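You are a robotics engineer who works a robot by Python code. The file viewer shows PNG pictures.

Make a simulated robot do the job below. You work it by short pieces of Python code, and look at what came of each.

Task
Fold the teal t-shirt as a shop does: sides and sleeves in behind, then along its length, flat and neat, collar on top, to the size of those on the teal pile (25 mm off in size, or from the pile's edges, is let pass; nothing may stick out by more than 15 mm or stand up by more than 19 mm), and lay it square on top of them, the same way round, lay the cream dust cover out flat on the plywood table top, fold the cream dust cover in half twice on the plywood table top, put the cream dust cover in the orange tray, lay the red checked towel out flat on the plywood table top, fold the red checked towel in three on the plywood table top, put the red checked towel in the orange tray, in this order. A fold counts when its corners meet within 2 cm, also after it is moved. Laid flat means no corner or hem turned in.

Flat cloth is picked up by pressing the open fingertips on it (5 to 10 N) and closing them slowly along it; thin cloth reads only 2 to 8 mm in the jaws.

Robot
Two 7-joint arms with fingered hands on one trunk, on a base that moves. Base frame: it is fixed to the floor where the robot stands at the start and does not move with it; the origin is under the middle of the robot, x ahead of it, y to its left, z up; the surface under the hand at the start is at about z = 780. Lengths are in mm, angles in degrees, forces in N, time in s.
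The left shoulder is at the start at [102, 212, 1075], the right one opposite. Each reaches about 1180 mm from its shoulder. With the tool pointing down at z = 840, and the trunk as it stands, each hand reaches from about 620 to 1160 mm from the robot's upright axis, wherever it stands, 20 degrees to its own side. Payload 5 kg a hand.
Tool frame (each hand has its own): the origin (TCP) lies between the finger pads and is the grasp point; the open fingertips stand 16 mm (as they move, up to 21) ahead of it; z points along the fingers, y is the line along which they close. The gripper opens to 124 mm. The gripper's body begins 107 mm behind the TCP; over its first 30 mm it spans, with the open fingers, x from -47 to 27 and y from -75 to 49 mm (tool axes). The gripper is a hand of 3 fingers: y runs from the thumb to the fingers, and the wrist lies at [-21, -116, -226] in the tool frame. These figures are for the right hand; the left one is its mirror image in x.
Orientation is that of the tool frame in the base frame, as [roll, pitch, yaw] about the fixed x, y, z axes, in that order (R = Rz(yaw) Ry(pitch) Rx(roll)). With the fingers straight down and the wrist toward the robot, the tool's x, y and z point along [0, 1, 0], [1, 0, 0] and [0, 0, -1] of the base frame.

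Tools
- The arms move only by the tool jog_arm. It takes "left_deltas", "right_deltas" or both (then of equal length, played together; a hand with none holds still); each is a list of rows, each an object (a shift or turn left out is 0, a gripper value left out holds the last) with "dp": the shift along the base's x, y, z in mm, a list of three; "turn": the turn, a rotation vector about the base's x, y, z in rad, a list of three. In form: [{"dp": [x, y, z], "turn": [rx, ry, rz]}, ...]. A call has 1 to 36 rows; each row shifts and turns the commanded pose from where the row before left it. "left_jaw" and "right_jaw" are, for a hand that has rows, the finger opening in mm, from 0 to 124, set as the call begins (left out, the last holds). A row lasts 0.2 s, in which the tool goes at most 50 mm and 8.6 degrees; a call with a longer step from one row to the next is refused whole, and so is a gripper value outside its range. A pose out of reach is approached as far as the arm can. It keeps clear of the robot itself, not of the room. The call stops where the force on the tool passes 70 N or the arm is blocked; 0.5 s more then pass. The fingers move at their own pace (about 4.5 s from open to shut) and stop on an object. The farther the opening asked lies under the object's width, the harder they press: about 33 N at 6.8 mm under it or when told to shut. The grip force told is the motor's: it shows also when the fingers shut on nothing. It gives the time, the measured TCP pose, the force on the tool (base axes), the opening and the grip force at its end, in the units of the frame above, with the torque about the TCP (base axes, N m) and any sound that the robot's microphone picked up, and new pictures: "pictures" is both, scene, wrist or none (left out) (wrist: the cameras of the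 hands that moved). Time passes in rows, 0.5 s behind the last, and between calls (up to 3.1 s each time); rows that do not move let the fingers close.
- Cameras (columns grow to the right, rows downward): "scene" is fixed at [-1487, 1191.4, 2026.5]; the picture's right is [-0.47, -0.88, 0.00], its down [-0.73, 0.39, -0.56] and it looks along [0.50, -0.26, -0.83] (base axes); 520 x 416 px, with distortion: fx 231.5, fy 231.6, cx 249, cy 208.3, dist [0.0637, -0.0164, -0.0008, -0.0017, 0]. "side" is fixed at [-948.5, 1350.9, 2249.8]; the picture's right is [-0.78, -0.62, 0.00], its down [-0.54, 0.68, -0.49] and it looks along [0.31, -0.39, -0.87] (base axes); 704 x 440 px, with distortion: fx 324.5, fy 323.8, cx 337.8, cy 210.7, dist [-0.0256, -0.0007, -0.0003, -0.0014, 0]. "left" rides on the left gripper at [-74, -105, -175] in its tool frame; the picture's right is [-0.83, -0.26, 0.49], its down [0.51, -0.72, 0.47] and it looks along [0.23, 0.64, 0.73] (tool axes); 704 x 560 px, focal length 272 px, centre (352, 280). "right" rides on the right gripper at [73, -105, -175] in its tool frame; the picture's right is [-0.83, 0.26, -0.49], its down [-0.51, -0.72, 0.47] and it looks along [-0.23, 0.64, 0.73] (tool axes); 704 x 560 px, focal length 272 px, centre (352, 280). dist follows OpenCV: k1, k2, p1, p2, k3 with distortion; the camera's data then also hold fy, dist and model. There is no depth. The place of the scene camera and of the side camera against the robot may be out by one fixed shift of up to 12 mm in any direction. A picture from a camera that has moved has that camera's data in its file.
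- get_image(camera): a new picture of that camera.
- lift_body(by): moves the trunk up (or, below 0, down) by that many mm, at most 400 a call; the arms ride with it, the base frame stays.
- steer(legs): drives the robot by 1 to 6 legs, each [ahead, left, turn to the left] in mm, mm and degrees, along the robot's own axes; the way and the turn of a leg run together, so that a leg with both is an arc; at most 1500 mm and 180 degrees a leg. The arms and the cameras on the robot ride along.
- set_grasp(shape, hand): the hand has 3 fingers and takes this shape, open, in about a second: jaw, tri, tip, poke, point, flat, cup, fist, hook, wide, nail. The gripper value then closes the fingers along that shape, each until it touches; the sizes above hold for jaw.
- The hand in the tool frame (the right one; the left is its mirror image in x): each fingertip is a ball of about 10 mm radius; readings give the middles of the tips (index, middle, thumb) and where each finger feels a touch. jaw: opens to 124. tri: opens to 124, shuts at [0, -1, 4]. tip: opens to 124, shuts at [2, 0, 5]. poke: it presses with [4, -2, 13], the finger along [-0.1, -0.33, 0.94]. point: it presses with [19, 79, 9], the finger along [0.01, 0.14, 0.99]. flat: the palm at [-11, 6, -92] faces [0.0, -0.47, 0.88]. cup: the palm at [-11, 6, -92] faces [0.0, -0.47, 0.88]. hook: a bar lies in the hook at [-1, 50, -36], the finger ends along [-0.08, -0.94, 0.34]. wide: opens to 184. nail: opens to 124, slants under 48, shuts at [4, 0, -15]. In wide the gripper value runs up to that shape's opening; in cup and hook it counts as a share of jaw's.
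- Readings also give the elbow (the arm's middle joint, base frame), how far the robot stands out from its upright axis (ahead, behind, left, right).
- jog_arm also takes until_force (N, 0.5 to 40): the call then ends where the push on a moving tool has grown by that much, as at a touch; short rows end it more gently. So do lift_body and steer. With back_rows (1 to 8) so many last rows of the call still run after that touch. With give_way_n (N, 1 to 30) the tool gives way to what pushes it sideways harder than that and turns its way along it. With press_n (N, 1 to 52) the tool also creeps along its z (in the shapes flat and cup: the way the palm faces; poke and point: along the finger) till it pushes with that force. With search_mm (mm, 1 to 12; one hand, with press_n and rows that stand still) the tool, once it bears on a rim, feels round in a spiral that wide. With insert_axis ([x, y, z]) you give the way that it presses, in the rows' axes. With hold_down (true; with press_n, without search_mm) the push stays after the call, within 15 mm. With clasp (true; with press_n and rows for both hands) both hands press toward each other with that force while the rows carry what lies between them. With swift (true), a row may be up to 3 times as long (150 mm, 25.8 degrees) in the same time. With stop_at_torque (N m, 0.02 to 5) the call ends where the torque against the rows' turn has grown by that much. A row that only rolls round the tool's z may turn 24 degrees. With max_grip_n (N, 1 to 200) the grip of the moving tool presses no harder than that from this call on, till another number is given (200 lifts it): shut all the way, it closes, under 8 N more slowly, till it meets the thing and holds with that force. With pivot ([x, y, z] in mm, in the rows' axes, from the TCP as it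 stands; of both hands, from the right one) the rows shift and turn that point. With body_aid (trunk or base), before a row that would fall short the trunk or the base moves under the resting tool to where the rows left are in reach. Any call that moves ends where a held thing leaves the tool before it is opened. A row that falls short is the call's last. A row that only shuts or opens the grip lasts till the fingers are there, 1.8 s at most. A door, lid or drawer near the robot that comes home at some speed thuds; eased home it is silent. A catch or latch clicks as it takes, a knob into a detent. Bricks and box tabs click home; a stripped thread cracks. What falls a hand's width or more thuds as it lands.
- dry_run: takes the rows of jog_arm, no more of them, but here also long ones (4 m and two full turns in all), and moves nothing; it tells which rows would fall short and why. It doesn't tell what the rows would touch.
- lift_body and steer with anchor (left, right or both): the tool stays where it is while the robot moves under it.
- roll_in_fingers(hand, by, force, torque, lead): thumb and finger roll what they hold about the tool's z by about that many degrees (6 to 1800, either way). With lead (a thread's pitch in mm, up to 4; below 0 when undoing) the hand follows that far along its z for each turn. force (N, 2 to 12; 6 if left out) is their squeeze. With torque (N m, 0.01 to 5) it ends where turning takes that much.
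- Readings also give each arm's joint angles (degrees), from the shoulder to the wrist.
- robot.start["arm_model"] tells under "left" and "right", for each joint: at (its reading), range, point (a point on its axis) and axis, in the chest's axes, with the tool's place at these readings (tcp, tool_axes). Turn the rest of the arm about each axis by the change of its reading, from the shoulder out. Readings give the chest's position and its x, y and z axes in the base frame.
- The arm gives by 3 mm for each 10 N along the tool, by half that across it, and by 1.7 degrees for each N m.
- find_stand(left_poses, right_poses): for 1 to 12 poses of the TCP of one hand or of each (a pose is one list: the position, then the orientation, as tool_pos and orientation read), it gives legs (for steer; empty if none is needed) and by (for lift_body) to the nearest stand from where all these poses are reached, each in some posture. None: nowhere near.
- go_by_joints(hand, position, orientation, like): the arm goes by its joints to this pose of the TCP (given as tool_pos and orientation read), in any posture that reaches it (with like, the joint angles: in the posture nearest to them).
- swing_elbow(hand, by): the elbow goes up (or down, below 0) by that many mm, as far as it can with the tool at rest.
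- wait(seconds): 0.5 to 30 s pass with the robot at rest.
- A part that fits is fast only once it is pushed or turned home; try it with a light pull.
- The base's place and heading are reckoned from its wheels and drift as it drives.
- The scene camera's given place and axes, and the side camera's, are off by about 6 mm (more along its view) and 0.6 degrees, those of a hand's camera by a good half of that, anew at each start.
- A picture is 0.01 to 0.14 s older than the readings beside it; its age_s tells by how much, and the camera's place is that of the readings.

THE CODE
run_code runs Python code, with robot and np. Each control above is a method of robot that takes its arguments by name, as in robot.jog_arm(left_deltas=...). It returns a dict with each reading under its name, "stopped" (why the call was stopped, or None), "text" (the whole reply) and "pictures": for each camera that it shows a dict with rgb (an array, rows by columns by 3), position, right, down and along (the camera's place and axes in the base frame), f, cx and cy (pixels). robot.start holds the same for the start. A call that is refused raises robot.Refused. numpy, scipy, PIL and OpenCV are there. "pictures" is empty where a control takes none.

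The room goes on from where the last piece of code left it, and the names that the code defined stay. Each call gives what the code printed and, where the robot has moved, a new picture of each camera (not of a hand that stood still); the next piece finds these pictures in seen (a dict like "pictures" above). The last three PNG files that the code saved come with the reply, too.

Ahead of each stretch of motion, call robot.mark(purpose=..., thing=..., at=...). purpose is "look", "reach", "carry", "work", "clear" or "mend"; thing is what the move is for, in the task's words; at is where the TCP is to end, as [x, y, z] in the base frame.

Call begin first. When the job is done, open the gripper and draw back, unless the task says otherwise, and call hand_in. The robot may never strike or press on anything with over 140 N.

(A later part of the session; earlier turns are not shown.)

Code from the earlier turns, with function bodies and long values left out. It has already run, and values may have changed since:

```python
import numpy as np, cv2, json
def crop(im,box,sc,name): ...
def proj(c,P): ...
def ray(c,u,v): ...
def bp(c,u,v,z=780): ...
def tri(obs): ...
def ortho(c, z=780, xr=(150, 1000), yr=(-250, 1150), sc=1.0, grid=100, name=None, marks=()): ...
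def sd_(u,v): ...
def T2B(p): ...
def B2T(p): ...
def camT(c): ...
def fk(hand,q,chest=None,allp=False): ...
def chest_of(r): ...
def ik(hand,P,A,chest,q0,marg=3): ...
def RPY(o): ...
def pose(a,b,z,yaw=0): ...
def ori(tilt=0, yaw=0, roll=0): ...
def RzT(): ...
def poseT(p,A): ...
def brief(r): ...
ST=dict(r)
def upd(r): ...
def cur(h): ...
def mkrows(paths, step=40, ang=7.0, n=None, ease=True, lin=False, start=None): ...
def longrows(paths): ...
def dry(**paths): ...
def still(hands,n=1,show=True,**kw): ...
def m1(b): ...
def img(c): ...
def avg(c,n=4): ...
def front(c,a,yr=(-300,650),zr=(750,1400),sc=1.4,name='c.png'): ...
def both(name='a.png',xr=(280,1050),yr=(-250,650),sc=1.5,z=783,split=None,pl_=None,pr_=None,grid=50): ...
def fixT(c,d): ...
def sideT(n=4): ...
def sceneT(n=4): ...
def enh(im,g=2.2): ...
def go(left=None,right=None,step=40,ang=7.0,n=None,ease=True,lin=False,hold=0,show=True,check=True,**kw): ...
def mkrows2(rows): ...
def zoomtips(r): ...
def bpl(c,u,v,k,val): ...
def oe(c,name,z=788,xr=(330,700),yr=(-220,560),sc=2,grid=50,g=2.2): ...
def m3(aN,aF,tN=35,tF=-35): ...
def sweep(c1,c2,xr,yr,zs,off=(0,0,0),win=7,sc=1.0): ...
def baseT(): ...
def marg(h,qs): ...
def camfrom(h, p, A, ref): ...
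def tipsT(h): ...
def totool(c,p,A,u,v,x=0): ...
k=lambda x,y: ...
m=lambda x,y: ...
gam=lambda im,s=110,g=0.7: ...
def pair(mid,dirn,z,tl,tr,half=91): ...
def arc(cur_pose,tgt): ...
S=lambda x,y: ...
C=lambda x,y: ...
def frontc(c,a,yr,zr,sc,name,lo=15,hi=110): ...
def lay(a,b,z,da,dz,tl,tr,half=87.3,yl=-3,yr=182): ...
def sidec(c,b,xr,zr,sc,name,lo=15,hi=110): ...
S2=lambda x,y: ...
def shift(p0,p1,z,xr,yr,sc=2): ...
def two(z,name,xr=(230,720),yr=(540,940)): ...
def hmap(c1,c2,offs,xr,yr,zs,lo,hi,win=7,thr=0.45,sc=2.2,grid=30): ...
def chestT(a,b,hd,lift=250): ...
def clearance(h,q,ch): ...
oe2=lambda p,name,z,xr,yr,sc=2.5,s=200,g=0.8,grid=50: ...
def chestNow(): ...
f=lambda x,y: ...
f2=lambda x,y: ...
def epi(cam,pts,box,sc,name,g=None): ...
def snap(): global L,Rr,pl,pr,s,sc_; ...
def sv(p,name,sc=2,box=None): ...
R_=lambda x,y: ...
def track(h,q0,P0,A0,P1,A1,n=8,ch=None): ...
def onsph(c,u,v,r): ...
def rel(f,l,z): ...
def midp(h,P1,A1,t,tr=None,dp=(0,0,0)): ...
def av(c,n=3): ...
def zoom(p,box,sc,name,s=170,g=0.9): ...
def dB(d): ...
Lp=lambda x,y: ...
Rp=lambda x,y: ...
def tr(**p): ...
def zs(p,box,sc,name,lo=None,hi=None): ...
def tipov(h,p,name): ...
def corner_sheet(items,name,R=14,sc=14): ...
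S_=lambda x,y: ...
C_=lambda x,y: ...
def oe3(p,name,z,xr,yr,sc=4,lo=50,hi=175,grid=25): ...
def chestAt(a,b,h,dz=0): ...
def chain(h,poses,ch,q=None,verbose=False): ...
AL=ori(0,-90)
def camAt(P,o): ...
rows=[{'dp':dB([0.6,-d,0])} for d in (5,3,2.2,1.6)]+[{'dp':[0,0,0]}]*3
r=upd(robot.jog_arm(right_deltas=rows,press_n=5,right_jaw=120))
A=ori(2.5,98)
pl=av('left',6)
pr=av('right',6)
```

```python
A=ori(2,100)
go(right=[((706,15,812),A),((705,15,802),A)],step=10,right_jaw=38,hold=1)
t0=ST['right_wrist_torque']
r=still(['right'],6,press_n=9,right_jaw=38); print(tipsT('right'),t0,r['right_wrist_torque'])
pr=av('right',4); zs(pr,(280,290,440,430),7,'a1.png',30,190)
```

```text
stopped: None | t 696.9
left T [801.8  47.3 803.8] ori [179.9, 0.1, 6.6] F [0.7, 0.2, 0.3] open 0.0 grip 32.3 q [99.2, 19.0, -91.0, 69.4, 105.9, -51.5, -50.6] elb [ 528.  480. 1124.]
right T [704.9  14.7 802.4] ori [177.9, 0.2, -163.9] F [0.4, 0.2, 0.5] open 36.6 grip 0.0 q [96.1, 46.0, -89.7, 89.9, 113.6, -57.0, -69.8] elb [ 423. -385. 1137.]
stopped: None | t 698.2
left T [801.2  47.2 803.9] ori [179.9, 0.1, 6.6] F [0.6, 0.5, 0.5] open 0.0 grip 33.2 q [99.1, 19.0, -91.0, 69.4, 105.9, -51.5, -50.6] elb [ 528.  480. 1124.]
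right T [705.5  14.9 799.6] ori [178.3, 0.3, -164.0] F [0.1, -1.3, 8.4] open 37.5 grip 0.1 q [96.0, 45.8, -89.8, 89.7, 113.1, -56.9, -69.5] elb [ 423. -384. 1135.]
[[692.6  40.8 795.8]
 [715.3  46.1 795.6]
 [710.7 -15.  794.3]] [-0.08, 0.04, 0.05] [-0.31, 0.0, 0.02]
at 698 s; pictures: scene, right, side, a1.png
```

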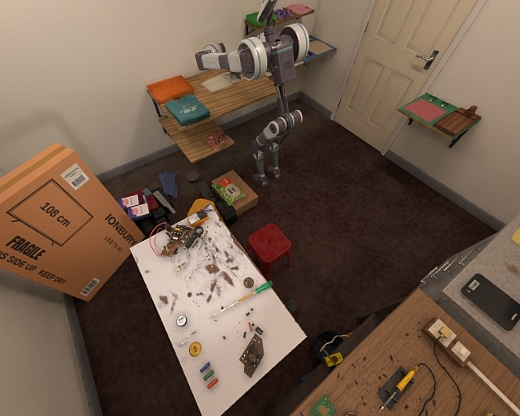

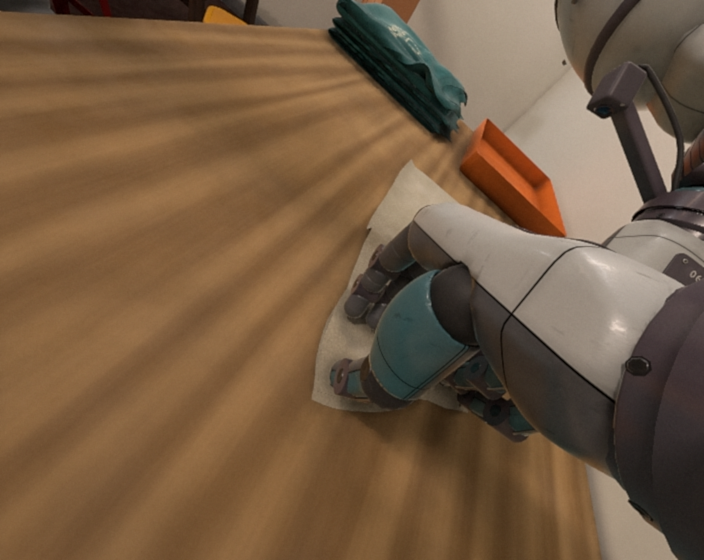

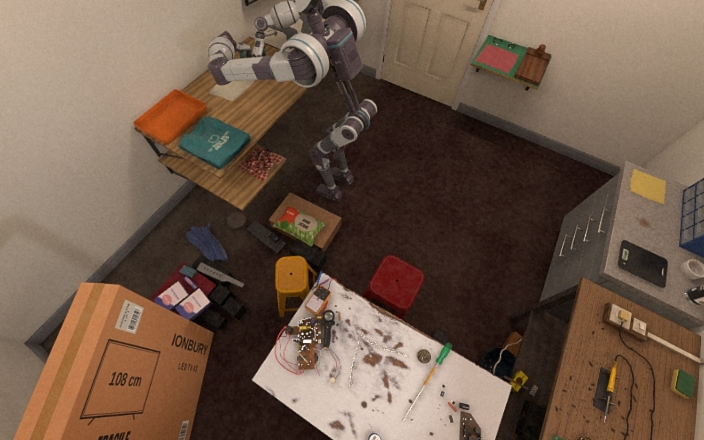

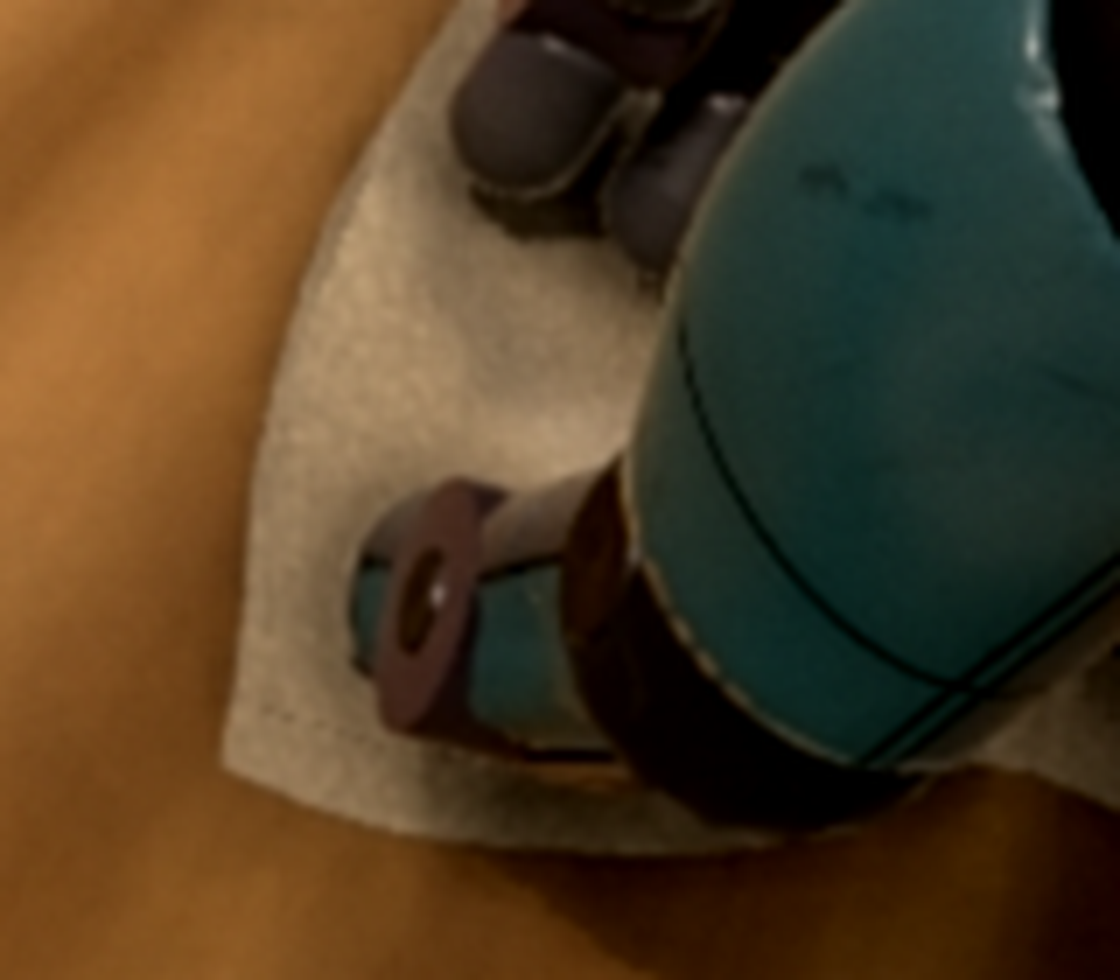

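```python
robot.mark(purpose='work',thing='cream dust cover',at=[float(x) for x in T2B(np.array([702,31,798.]))])
xt=np.array(dB([np.cos(np.radians(10)),np.sin(np.radians(10)),0]))
r=upd(robot.jog_arm(right_deltas=[{'dp':[0,0,0],'turn':[float(x) for x in -xt*np.radians(1.0)]}]+[{'dp':[0,0,0]}]*2,press_n=9,right_jaw=38)); print(r['right_wrist_torque'],r['right_ft_force'])
rows=[{'dp':dB([-0.4,2.2,0])}]*7+[{'dp':[0,0,0]}]*5
r=upd(robot.jog_arm(right_deltas=rows,press_n=9,right_jaw=0)); brief(r); print(r['right_fingertips'],r['right_wrist_torque'])
pl=av('left',4); pr=av('right',4); L=camT(pl); Rr=camT(pr)
zs(pr,(280,290,440,430),7,'a1.png',30,190)
zs(pl,(310,200,600,420),4.5,'a0.png',20,160)
```

```text
[-0.14, 0.02, 0.02] [0.4, 0.2, 8.1]
stopped: None | t 701.6
left T [801.3  47.  804.3] ori [179.9, 0.1, 6.6] F [0.3, 0.2, 0.2] open 0.0 grip 33.1 q [99.2, 19.0, -91.0, 69.4, 105.9, -51.5, -50.6] elb [ 528.  480. 1124.]
right T [702.8  29.7 799.4] ori [179.0, 0.5, -163.9] F [1.3, -1.3, 9.6] open 0.0 grip 33.0 q [96.1, 44.8, -90.0, 90.6, 111.1, -56.2, -67.1] elb [ 429. -377. 1134.]
[[7.8, 6.8, 5.2], [-14.4, 4.0, 5.1], [-1.4, -15.4, 3.6]] [-0.06, -0.03, 0.01]
at 702 s; pictures: scene, right, side, a1.png, a0.png
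```

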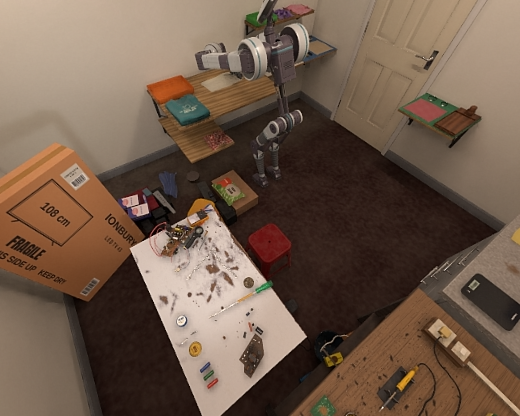

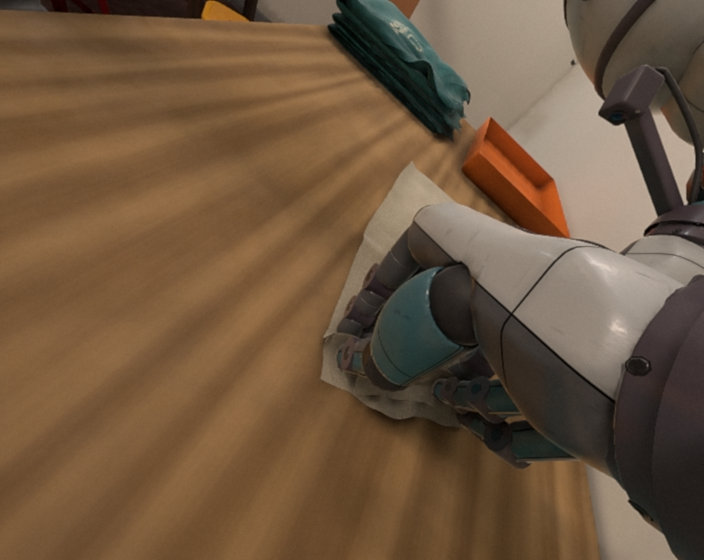

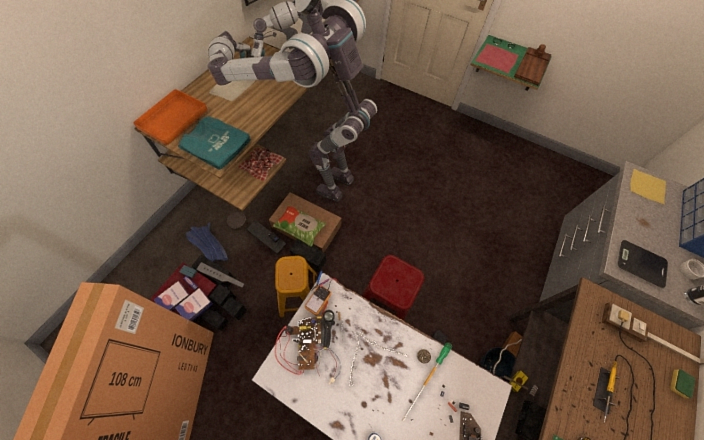

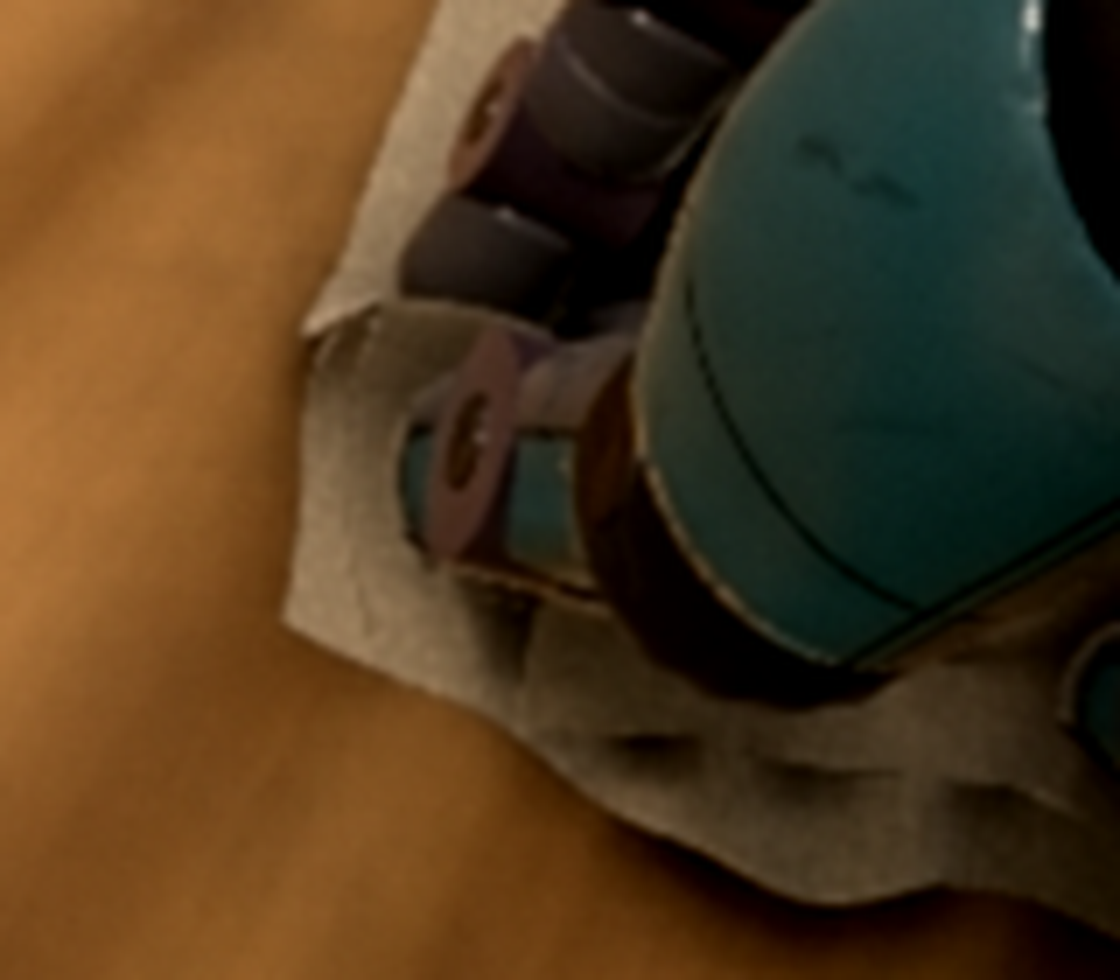

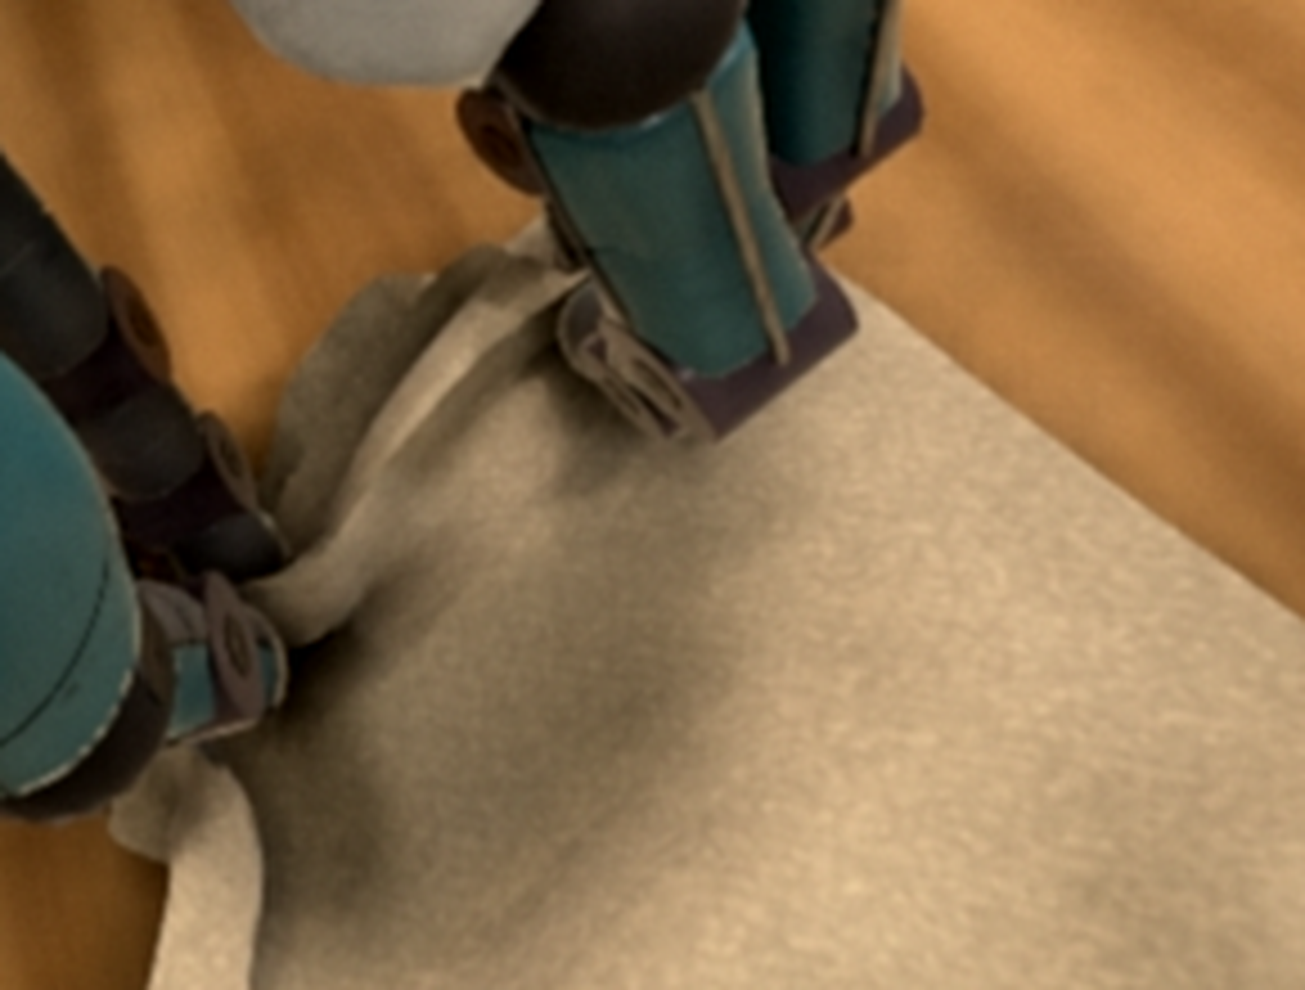

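```python
robot.mark(purpose='work',thing='cream dust cover',at=[float(x) for x in T2B(np.array([680,345,810.]))])
go(right=[((699,33,818),ori(1,97)),((690,50,858),ori(0,92))],left=[((802,50,820),AL),((803,66,858),ori(2,-90))],step=15)
pl=av('left',6); pr=av('right',6); L=camT(pl); Rr=camT(pr)
print(ST['right_fingertips'])
zs(pr,(280,280,500,460),6,'a1.png',20,180)
zs(pl,(310,200,600,420),4.5,'a0.png',20,160)
```

```text
stopped: None | t 703.5
left T [802.6  66.  857.4] ori [178.2, 0.3, 6.1] F [-2.3, -1.0, -0.8] open 0.0 grip 32.9 q [101.8, 22.5, -88.9, 73.4, 108.0, -54.0, -50.1] elb [ 526.  509. 1146.]
right T [690.3  50.4 854.2] ori [179.9, -0.2, -171.5] F [3.5, 1.2, 0.6] open 0.0 grip 32.8 q [100.8, 46.8, -90.8, 98.4, 106.6, -53.3, -51.0] elb [ 428. -390. 1164.]
[[7.6, 4.6, 5.6], [-12.8, 3.7, 6.3], [-0.4, -14.6, 3.4]]
at 704 s; pictures: scene, right, left, side, a1.png, a0.png
```

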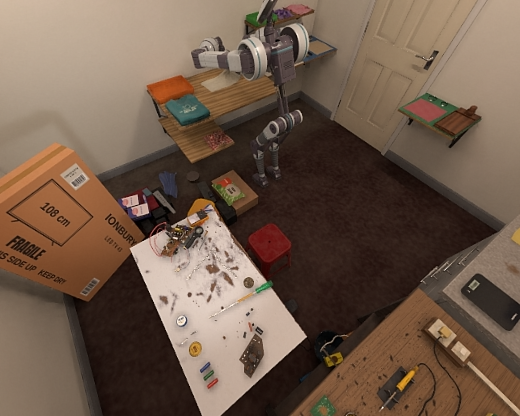

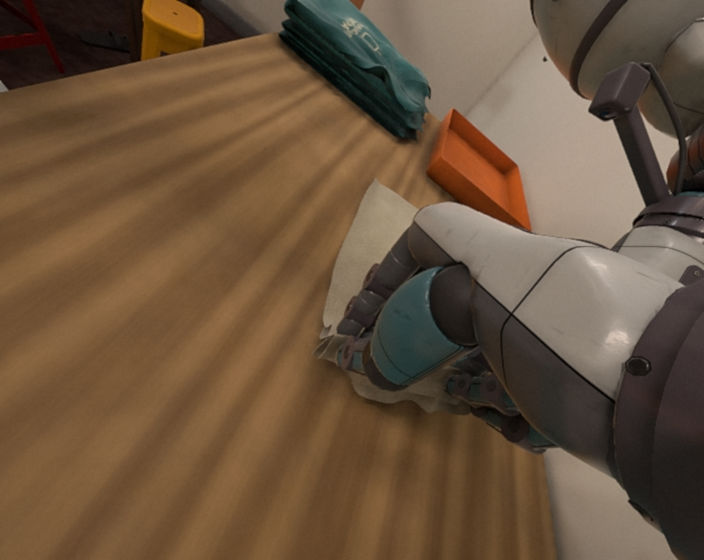

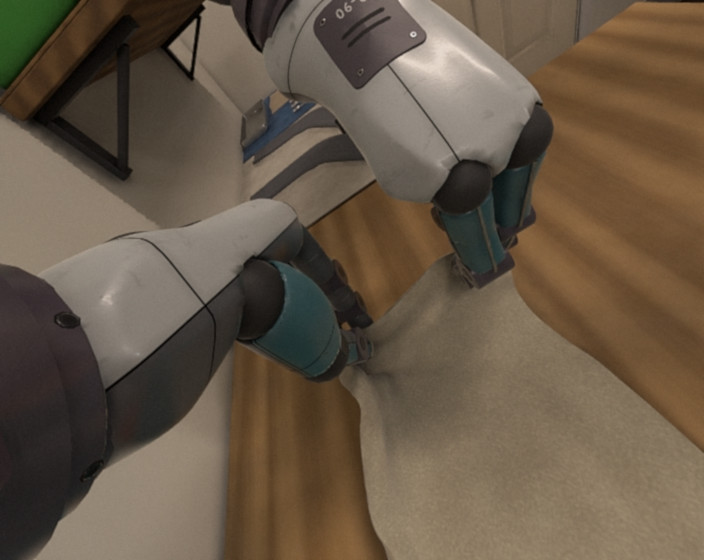

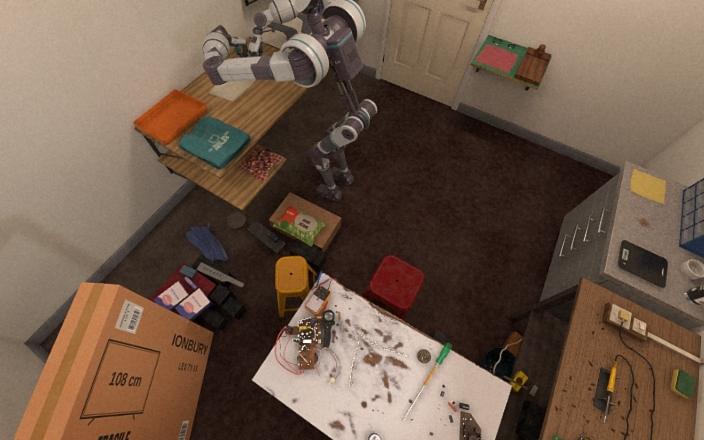

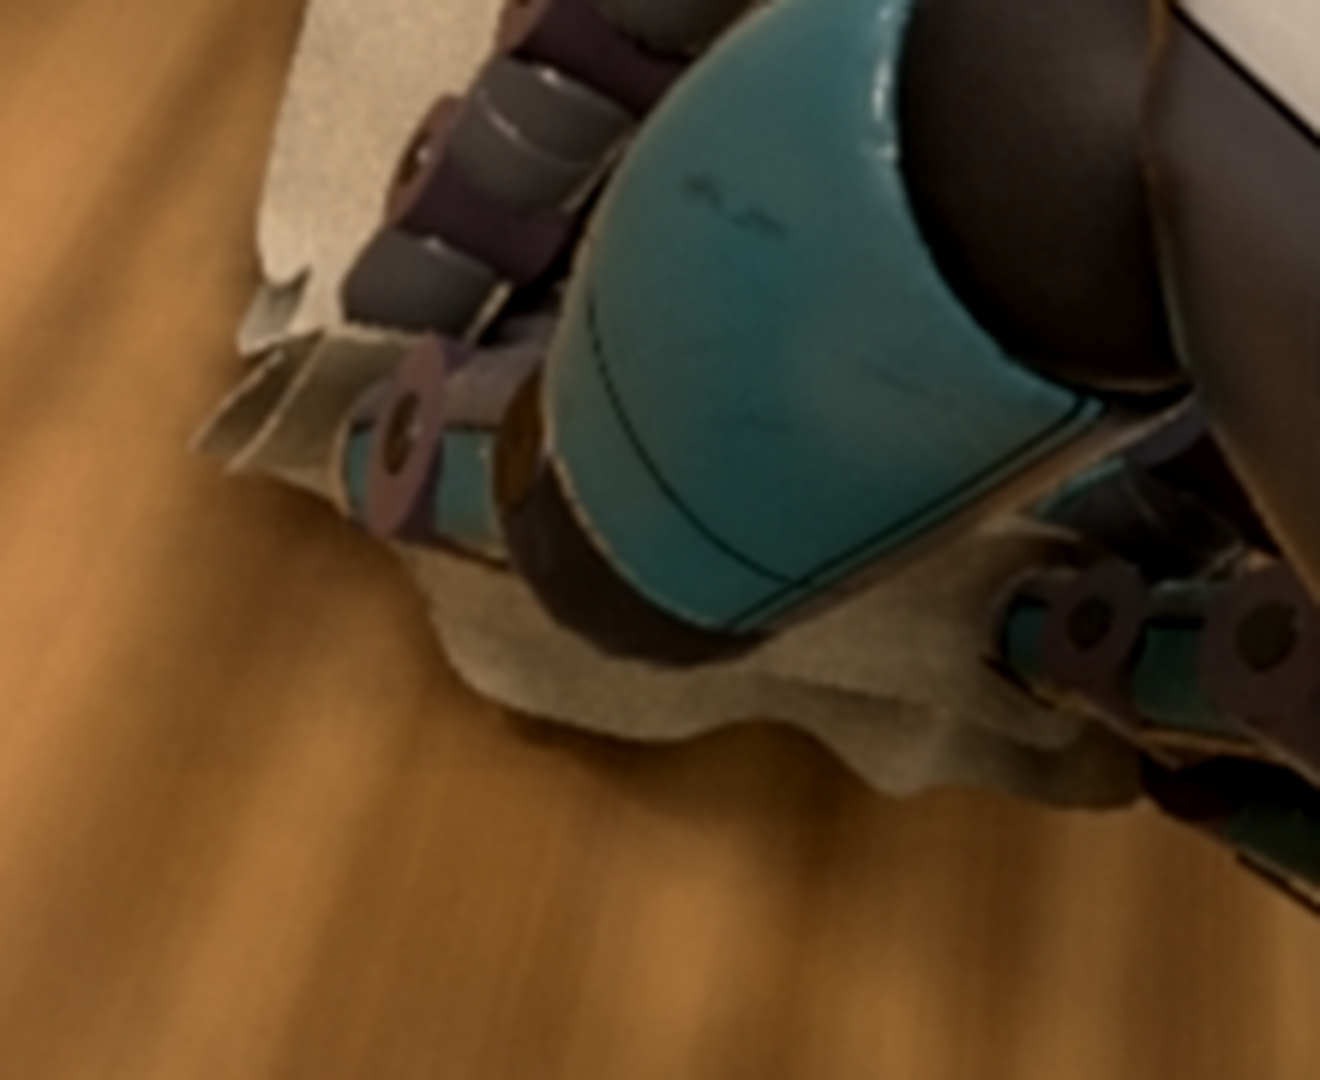

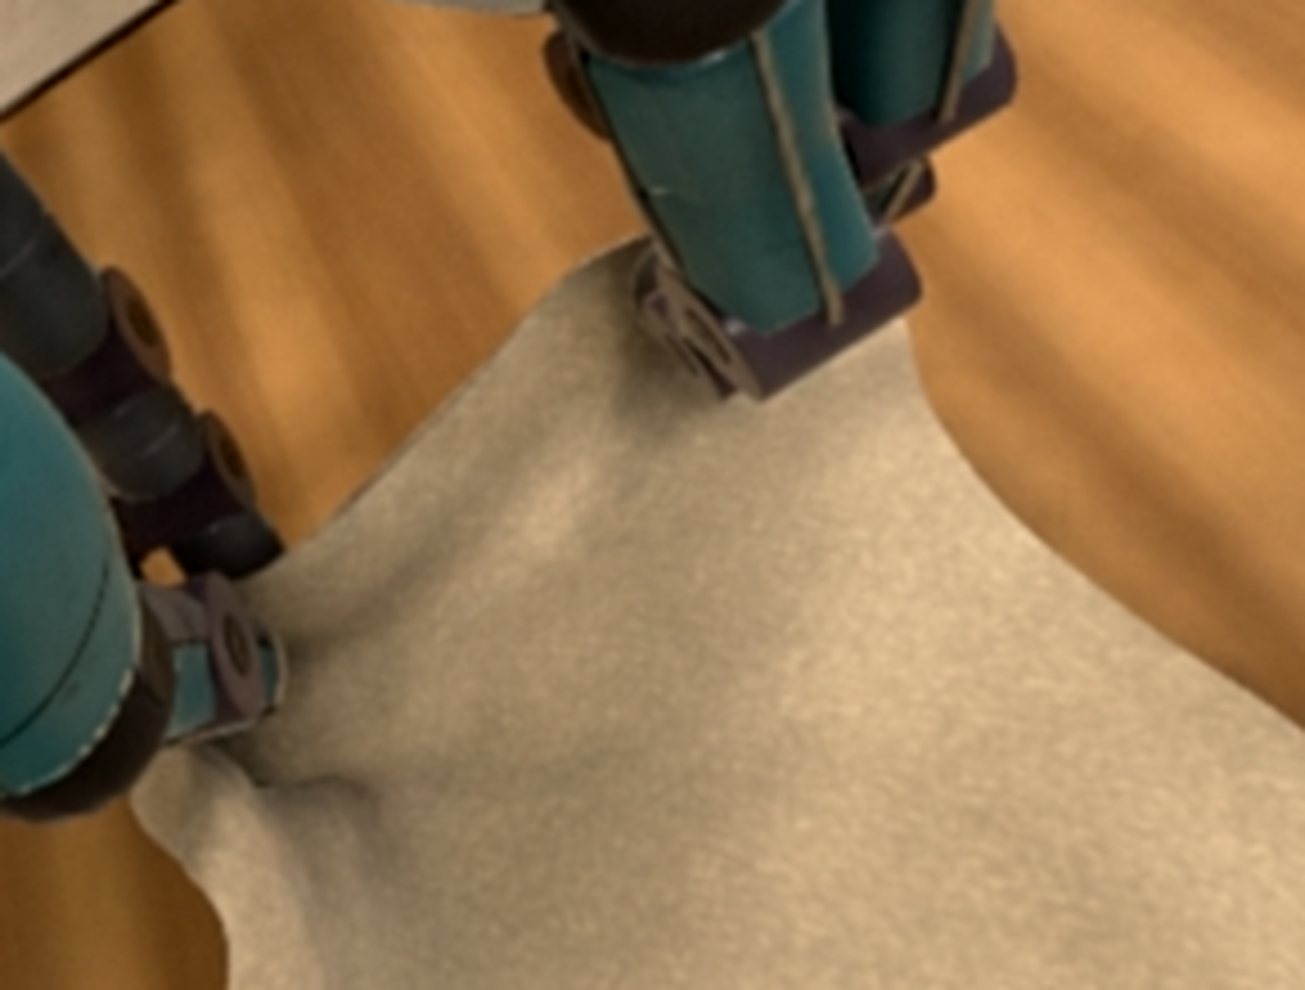

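```python
print('L tip',np.round(bp(Rr,375.5,178,788)))
R_=[((694,72,880),ori(-1,92)),((690,118,908),ori(-4,91)),((686,184,920),ori(-7,90)),((682,255,900),ori(-11,90)),((679,295,868),ori(-14,90))]
L_=[((800,85,882),ori(4,-90)),((796,128,909),ori(7,-90)),((792,192,921),ori(11,-90)),((788,262,901),ori(15,-90)),((785,302,869),ori(18,-90))]
go(right=R_,left=L_,step=24)
pl=av('left',6); pr=av('right',6); L=camT(pl); Rr=camT(pr)
sv(pr,'r.png',2,(0,0,704,560)); sv(pl,'l.png',2,(0,0,704,560))
```

```text
L tip [657. 384. 788.]
stopped: None | t 706.9
left T [785.6 302.5 868.5] ori [161.9, -0.3, 6.3] F [0.4, 0.6, -0.4] open 0.0 grip 33.4 q [90.4, 45.6, -74.9, 77.5, 127.4, -61.0, -77.8] elb [ 413.  675. 1111.]
right T [677.9 295.4 866.4] ori [-165.9, -0.1, -173.6] F [0.2, -0.6, -0.2] open 0.0 grip 33.0 q [109.4, 16.8, -99.0, 90.1, 91.0, -57.4, -18.2] elb [ 550. -170. 1199.]
at 707 s; pictures: scene, right, left, side, r.png, l.png
```

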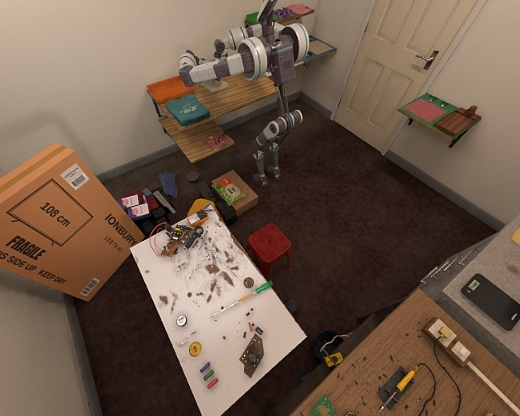

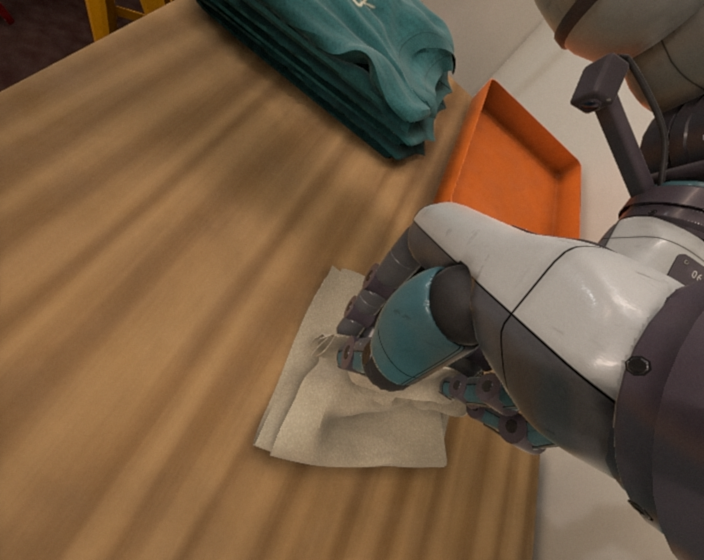

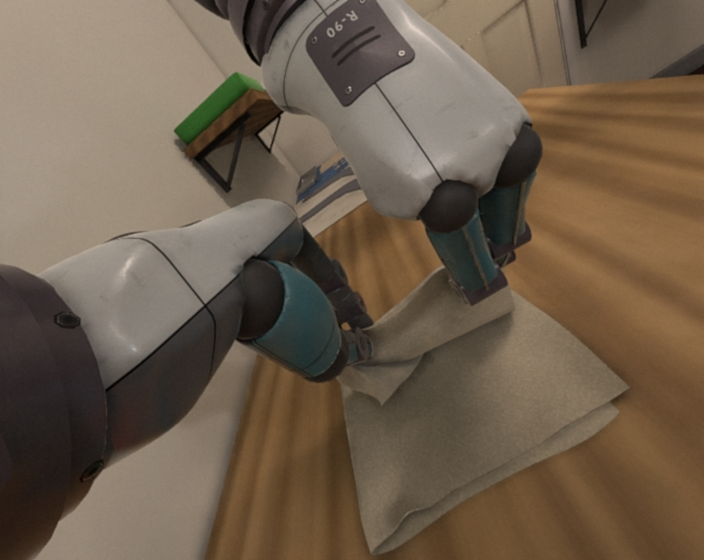

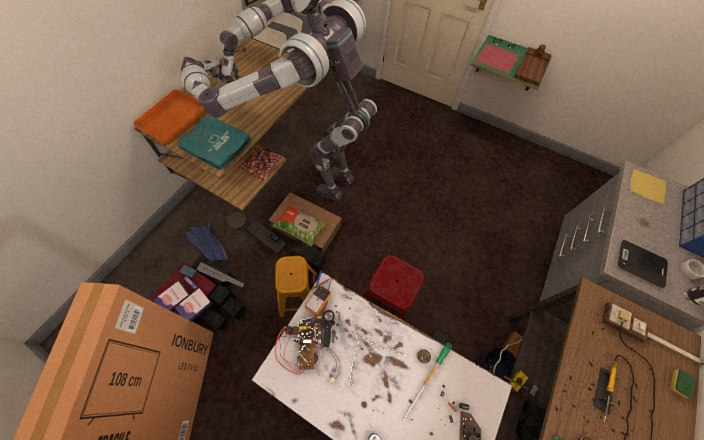

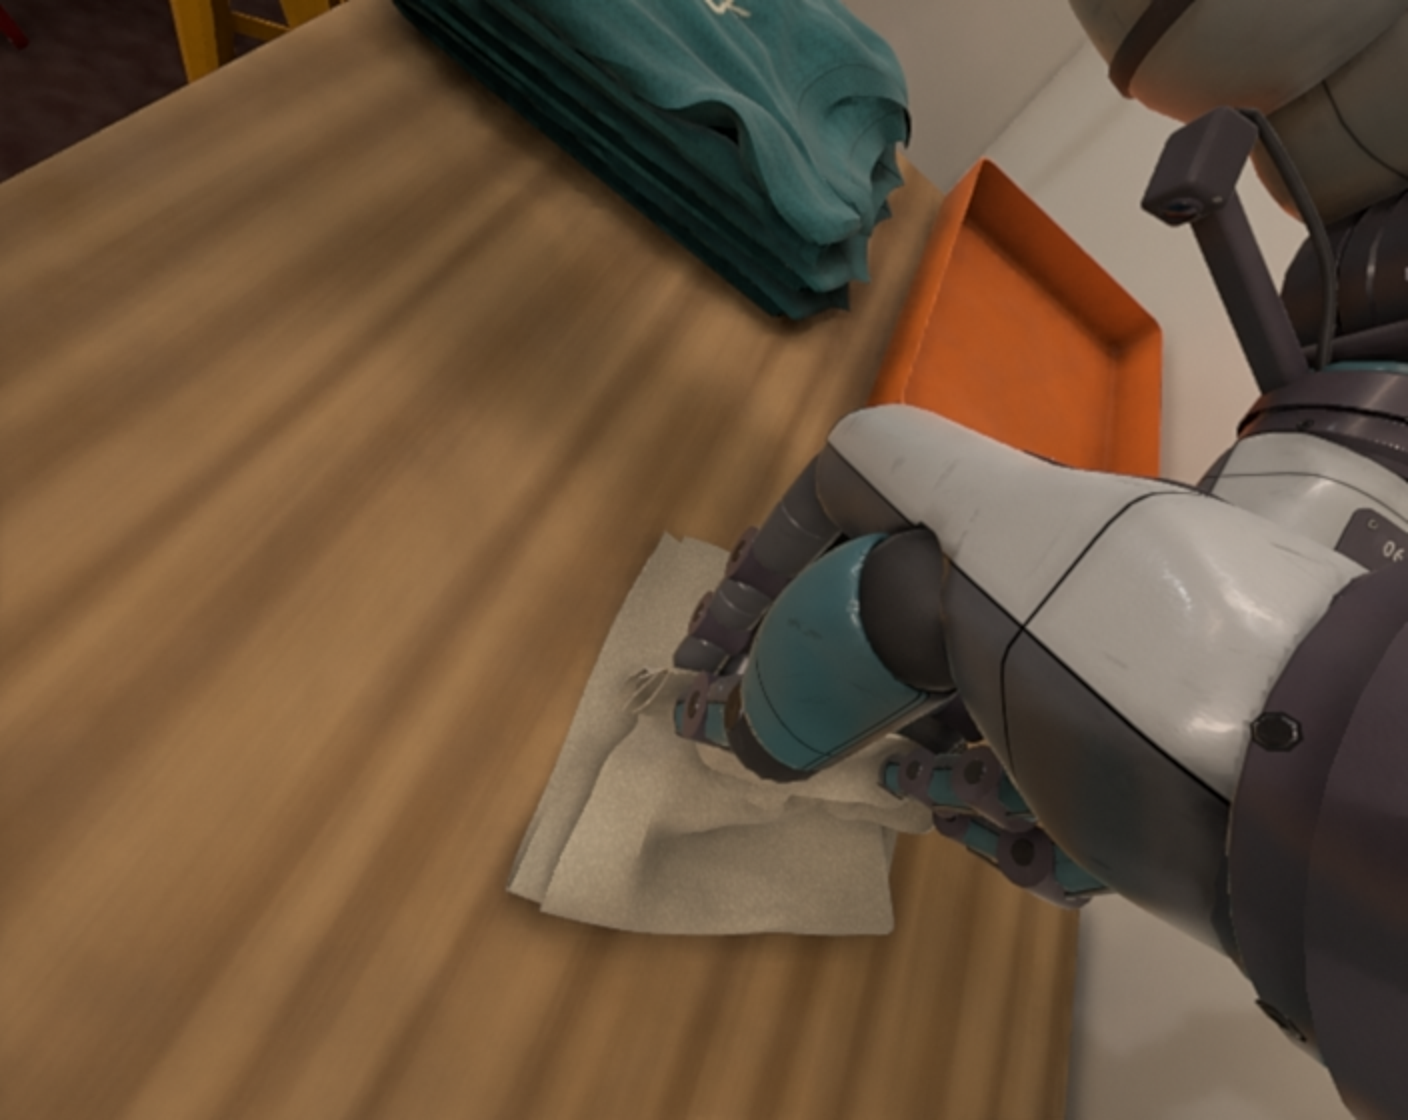

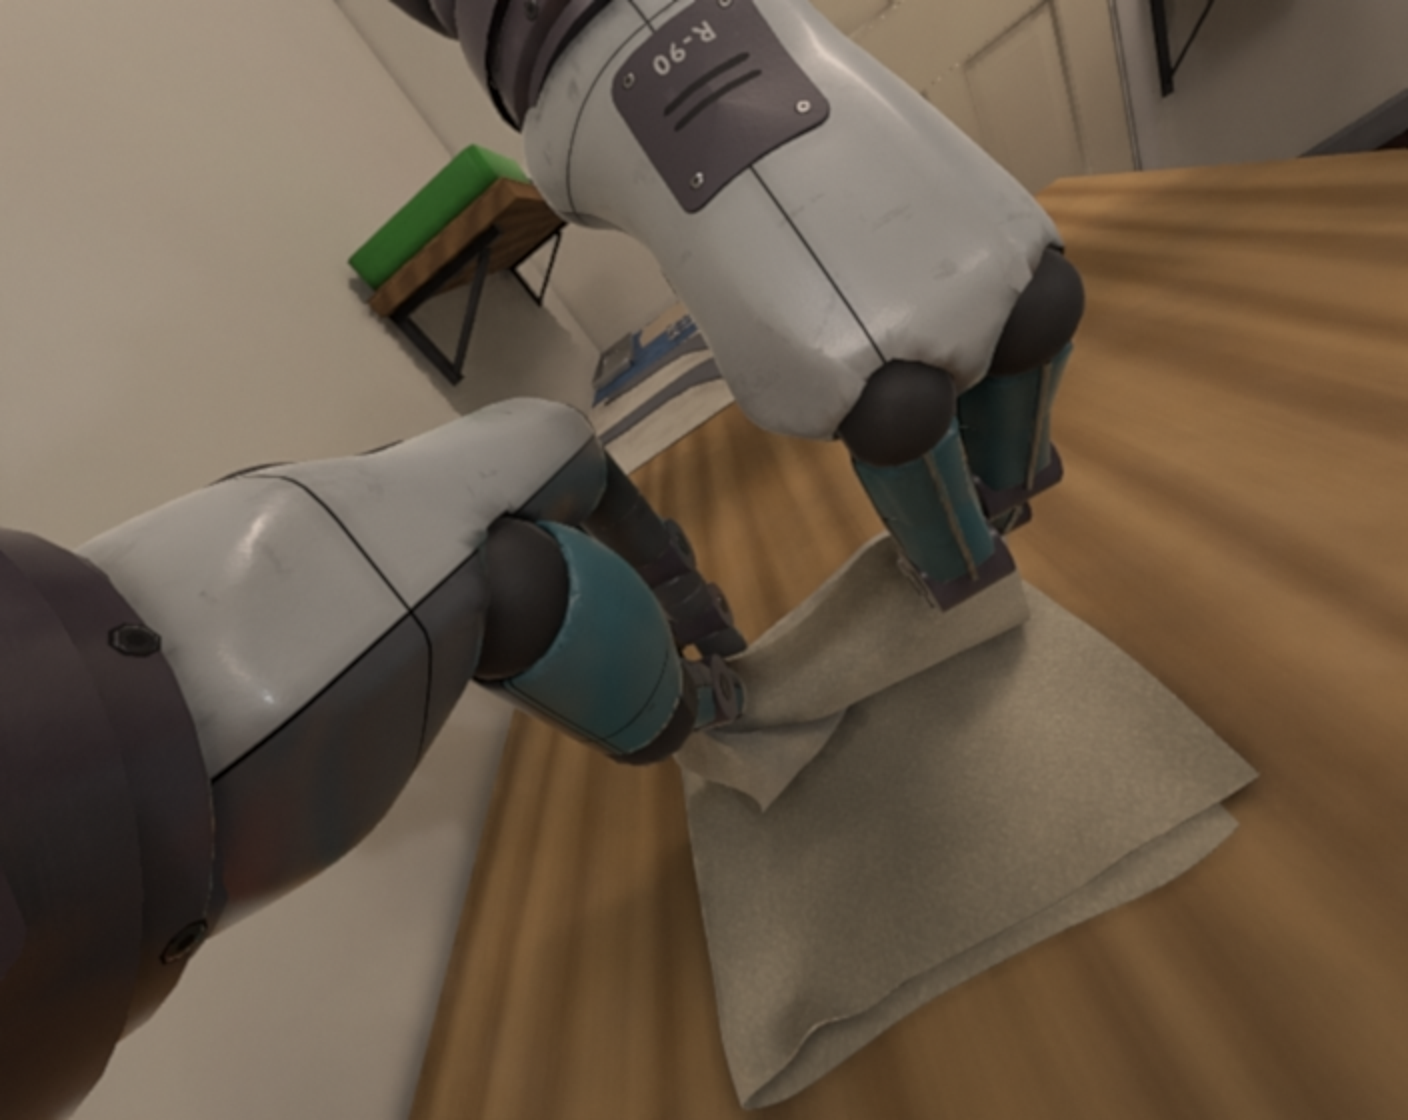

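```python
pl=av('left',8); pr=av('right',8); L=camT(pl); Rr=camT(pr)
print('Lt',tri([(Rr,333,266),(L,629-2,387.5)]))
print('Lb',tri([(Rr,342,269),(L,619-2,412)]))
print('Lb by left',bp(L,619-2,412,782),'far fold',bp(L,373-2,554,786))
print('hinge near',bp(Rr,254,445,795),bp(Rr,270.5,455,800),'hinge far',bp(Rr,446,467,800))
zs(pr,(240,250,480,480),5,'a1.png',20,190)
zs(pl,(560,350,660,450),10,'a0.png',20,160)
oe3(pl,'o1.png',783,(620,880),(150,450),lo=20,hi=170)
```

```text
Lt (array([648.93538123, 374.0488714 , 796.24149687]), [array([0.2, 0.3]), array([0.8, 0. ])])
Lb (array([660.8674011 , 380.68125361, 789.137029  ]), [array([0.1, 0.1]), array([0.2, 0. ])])
Lb by left [659.27043365 378.11024093 782.        ] far fold [835.53146056 404.787928   786.        ]
hinge near [658.28484147 193.77988922 795.        ] [673.37868627 192.42440757 800.        ] hinge far [852.175294   239.27544173 800.        ]
at 707 s; pictures: a1.png, a0.png, o1.png
```

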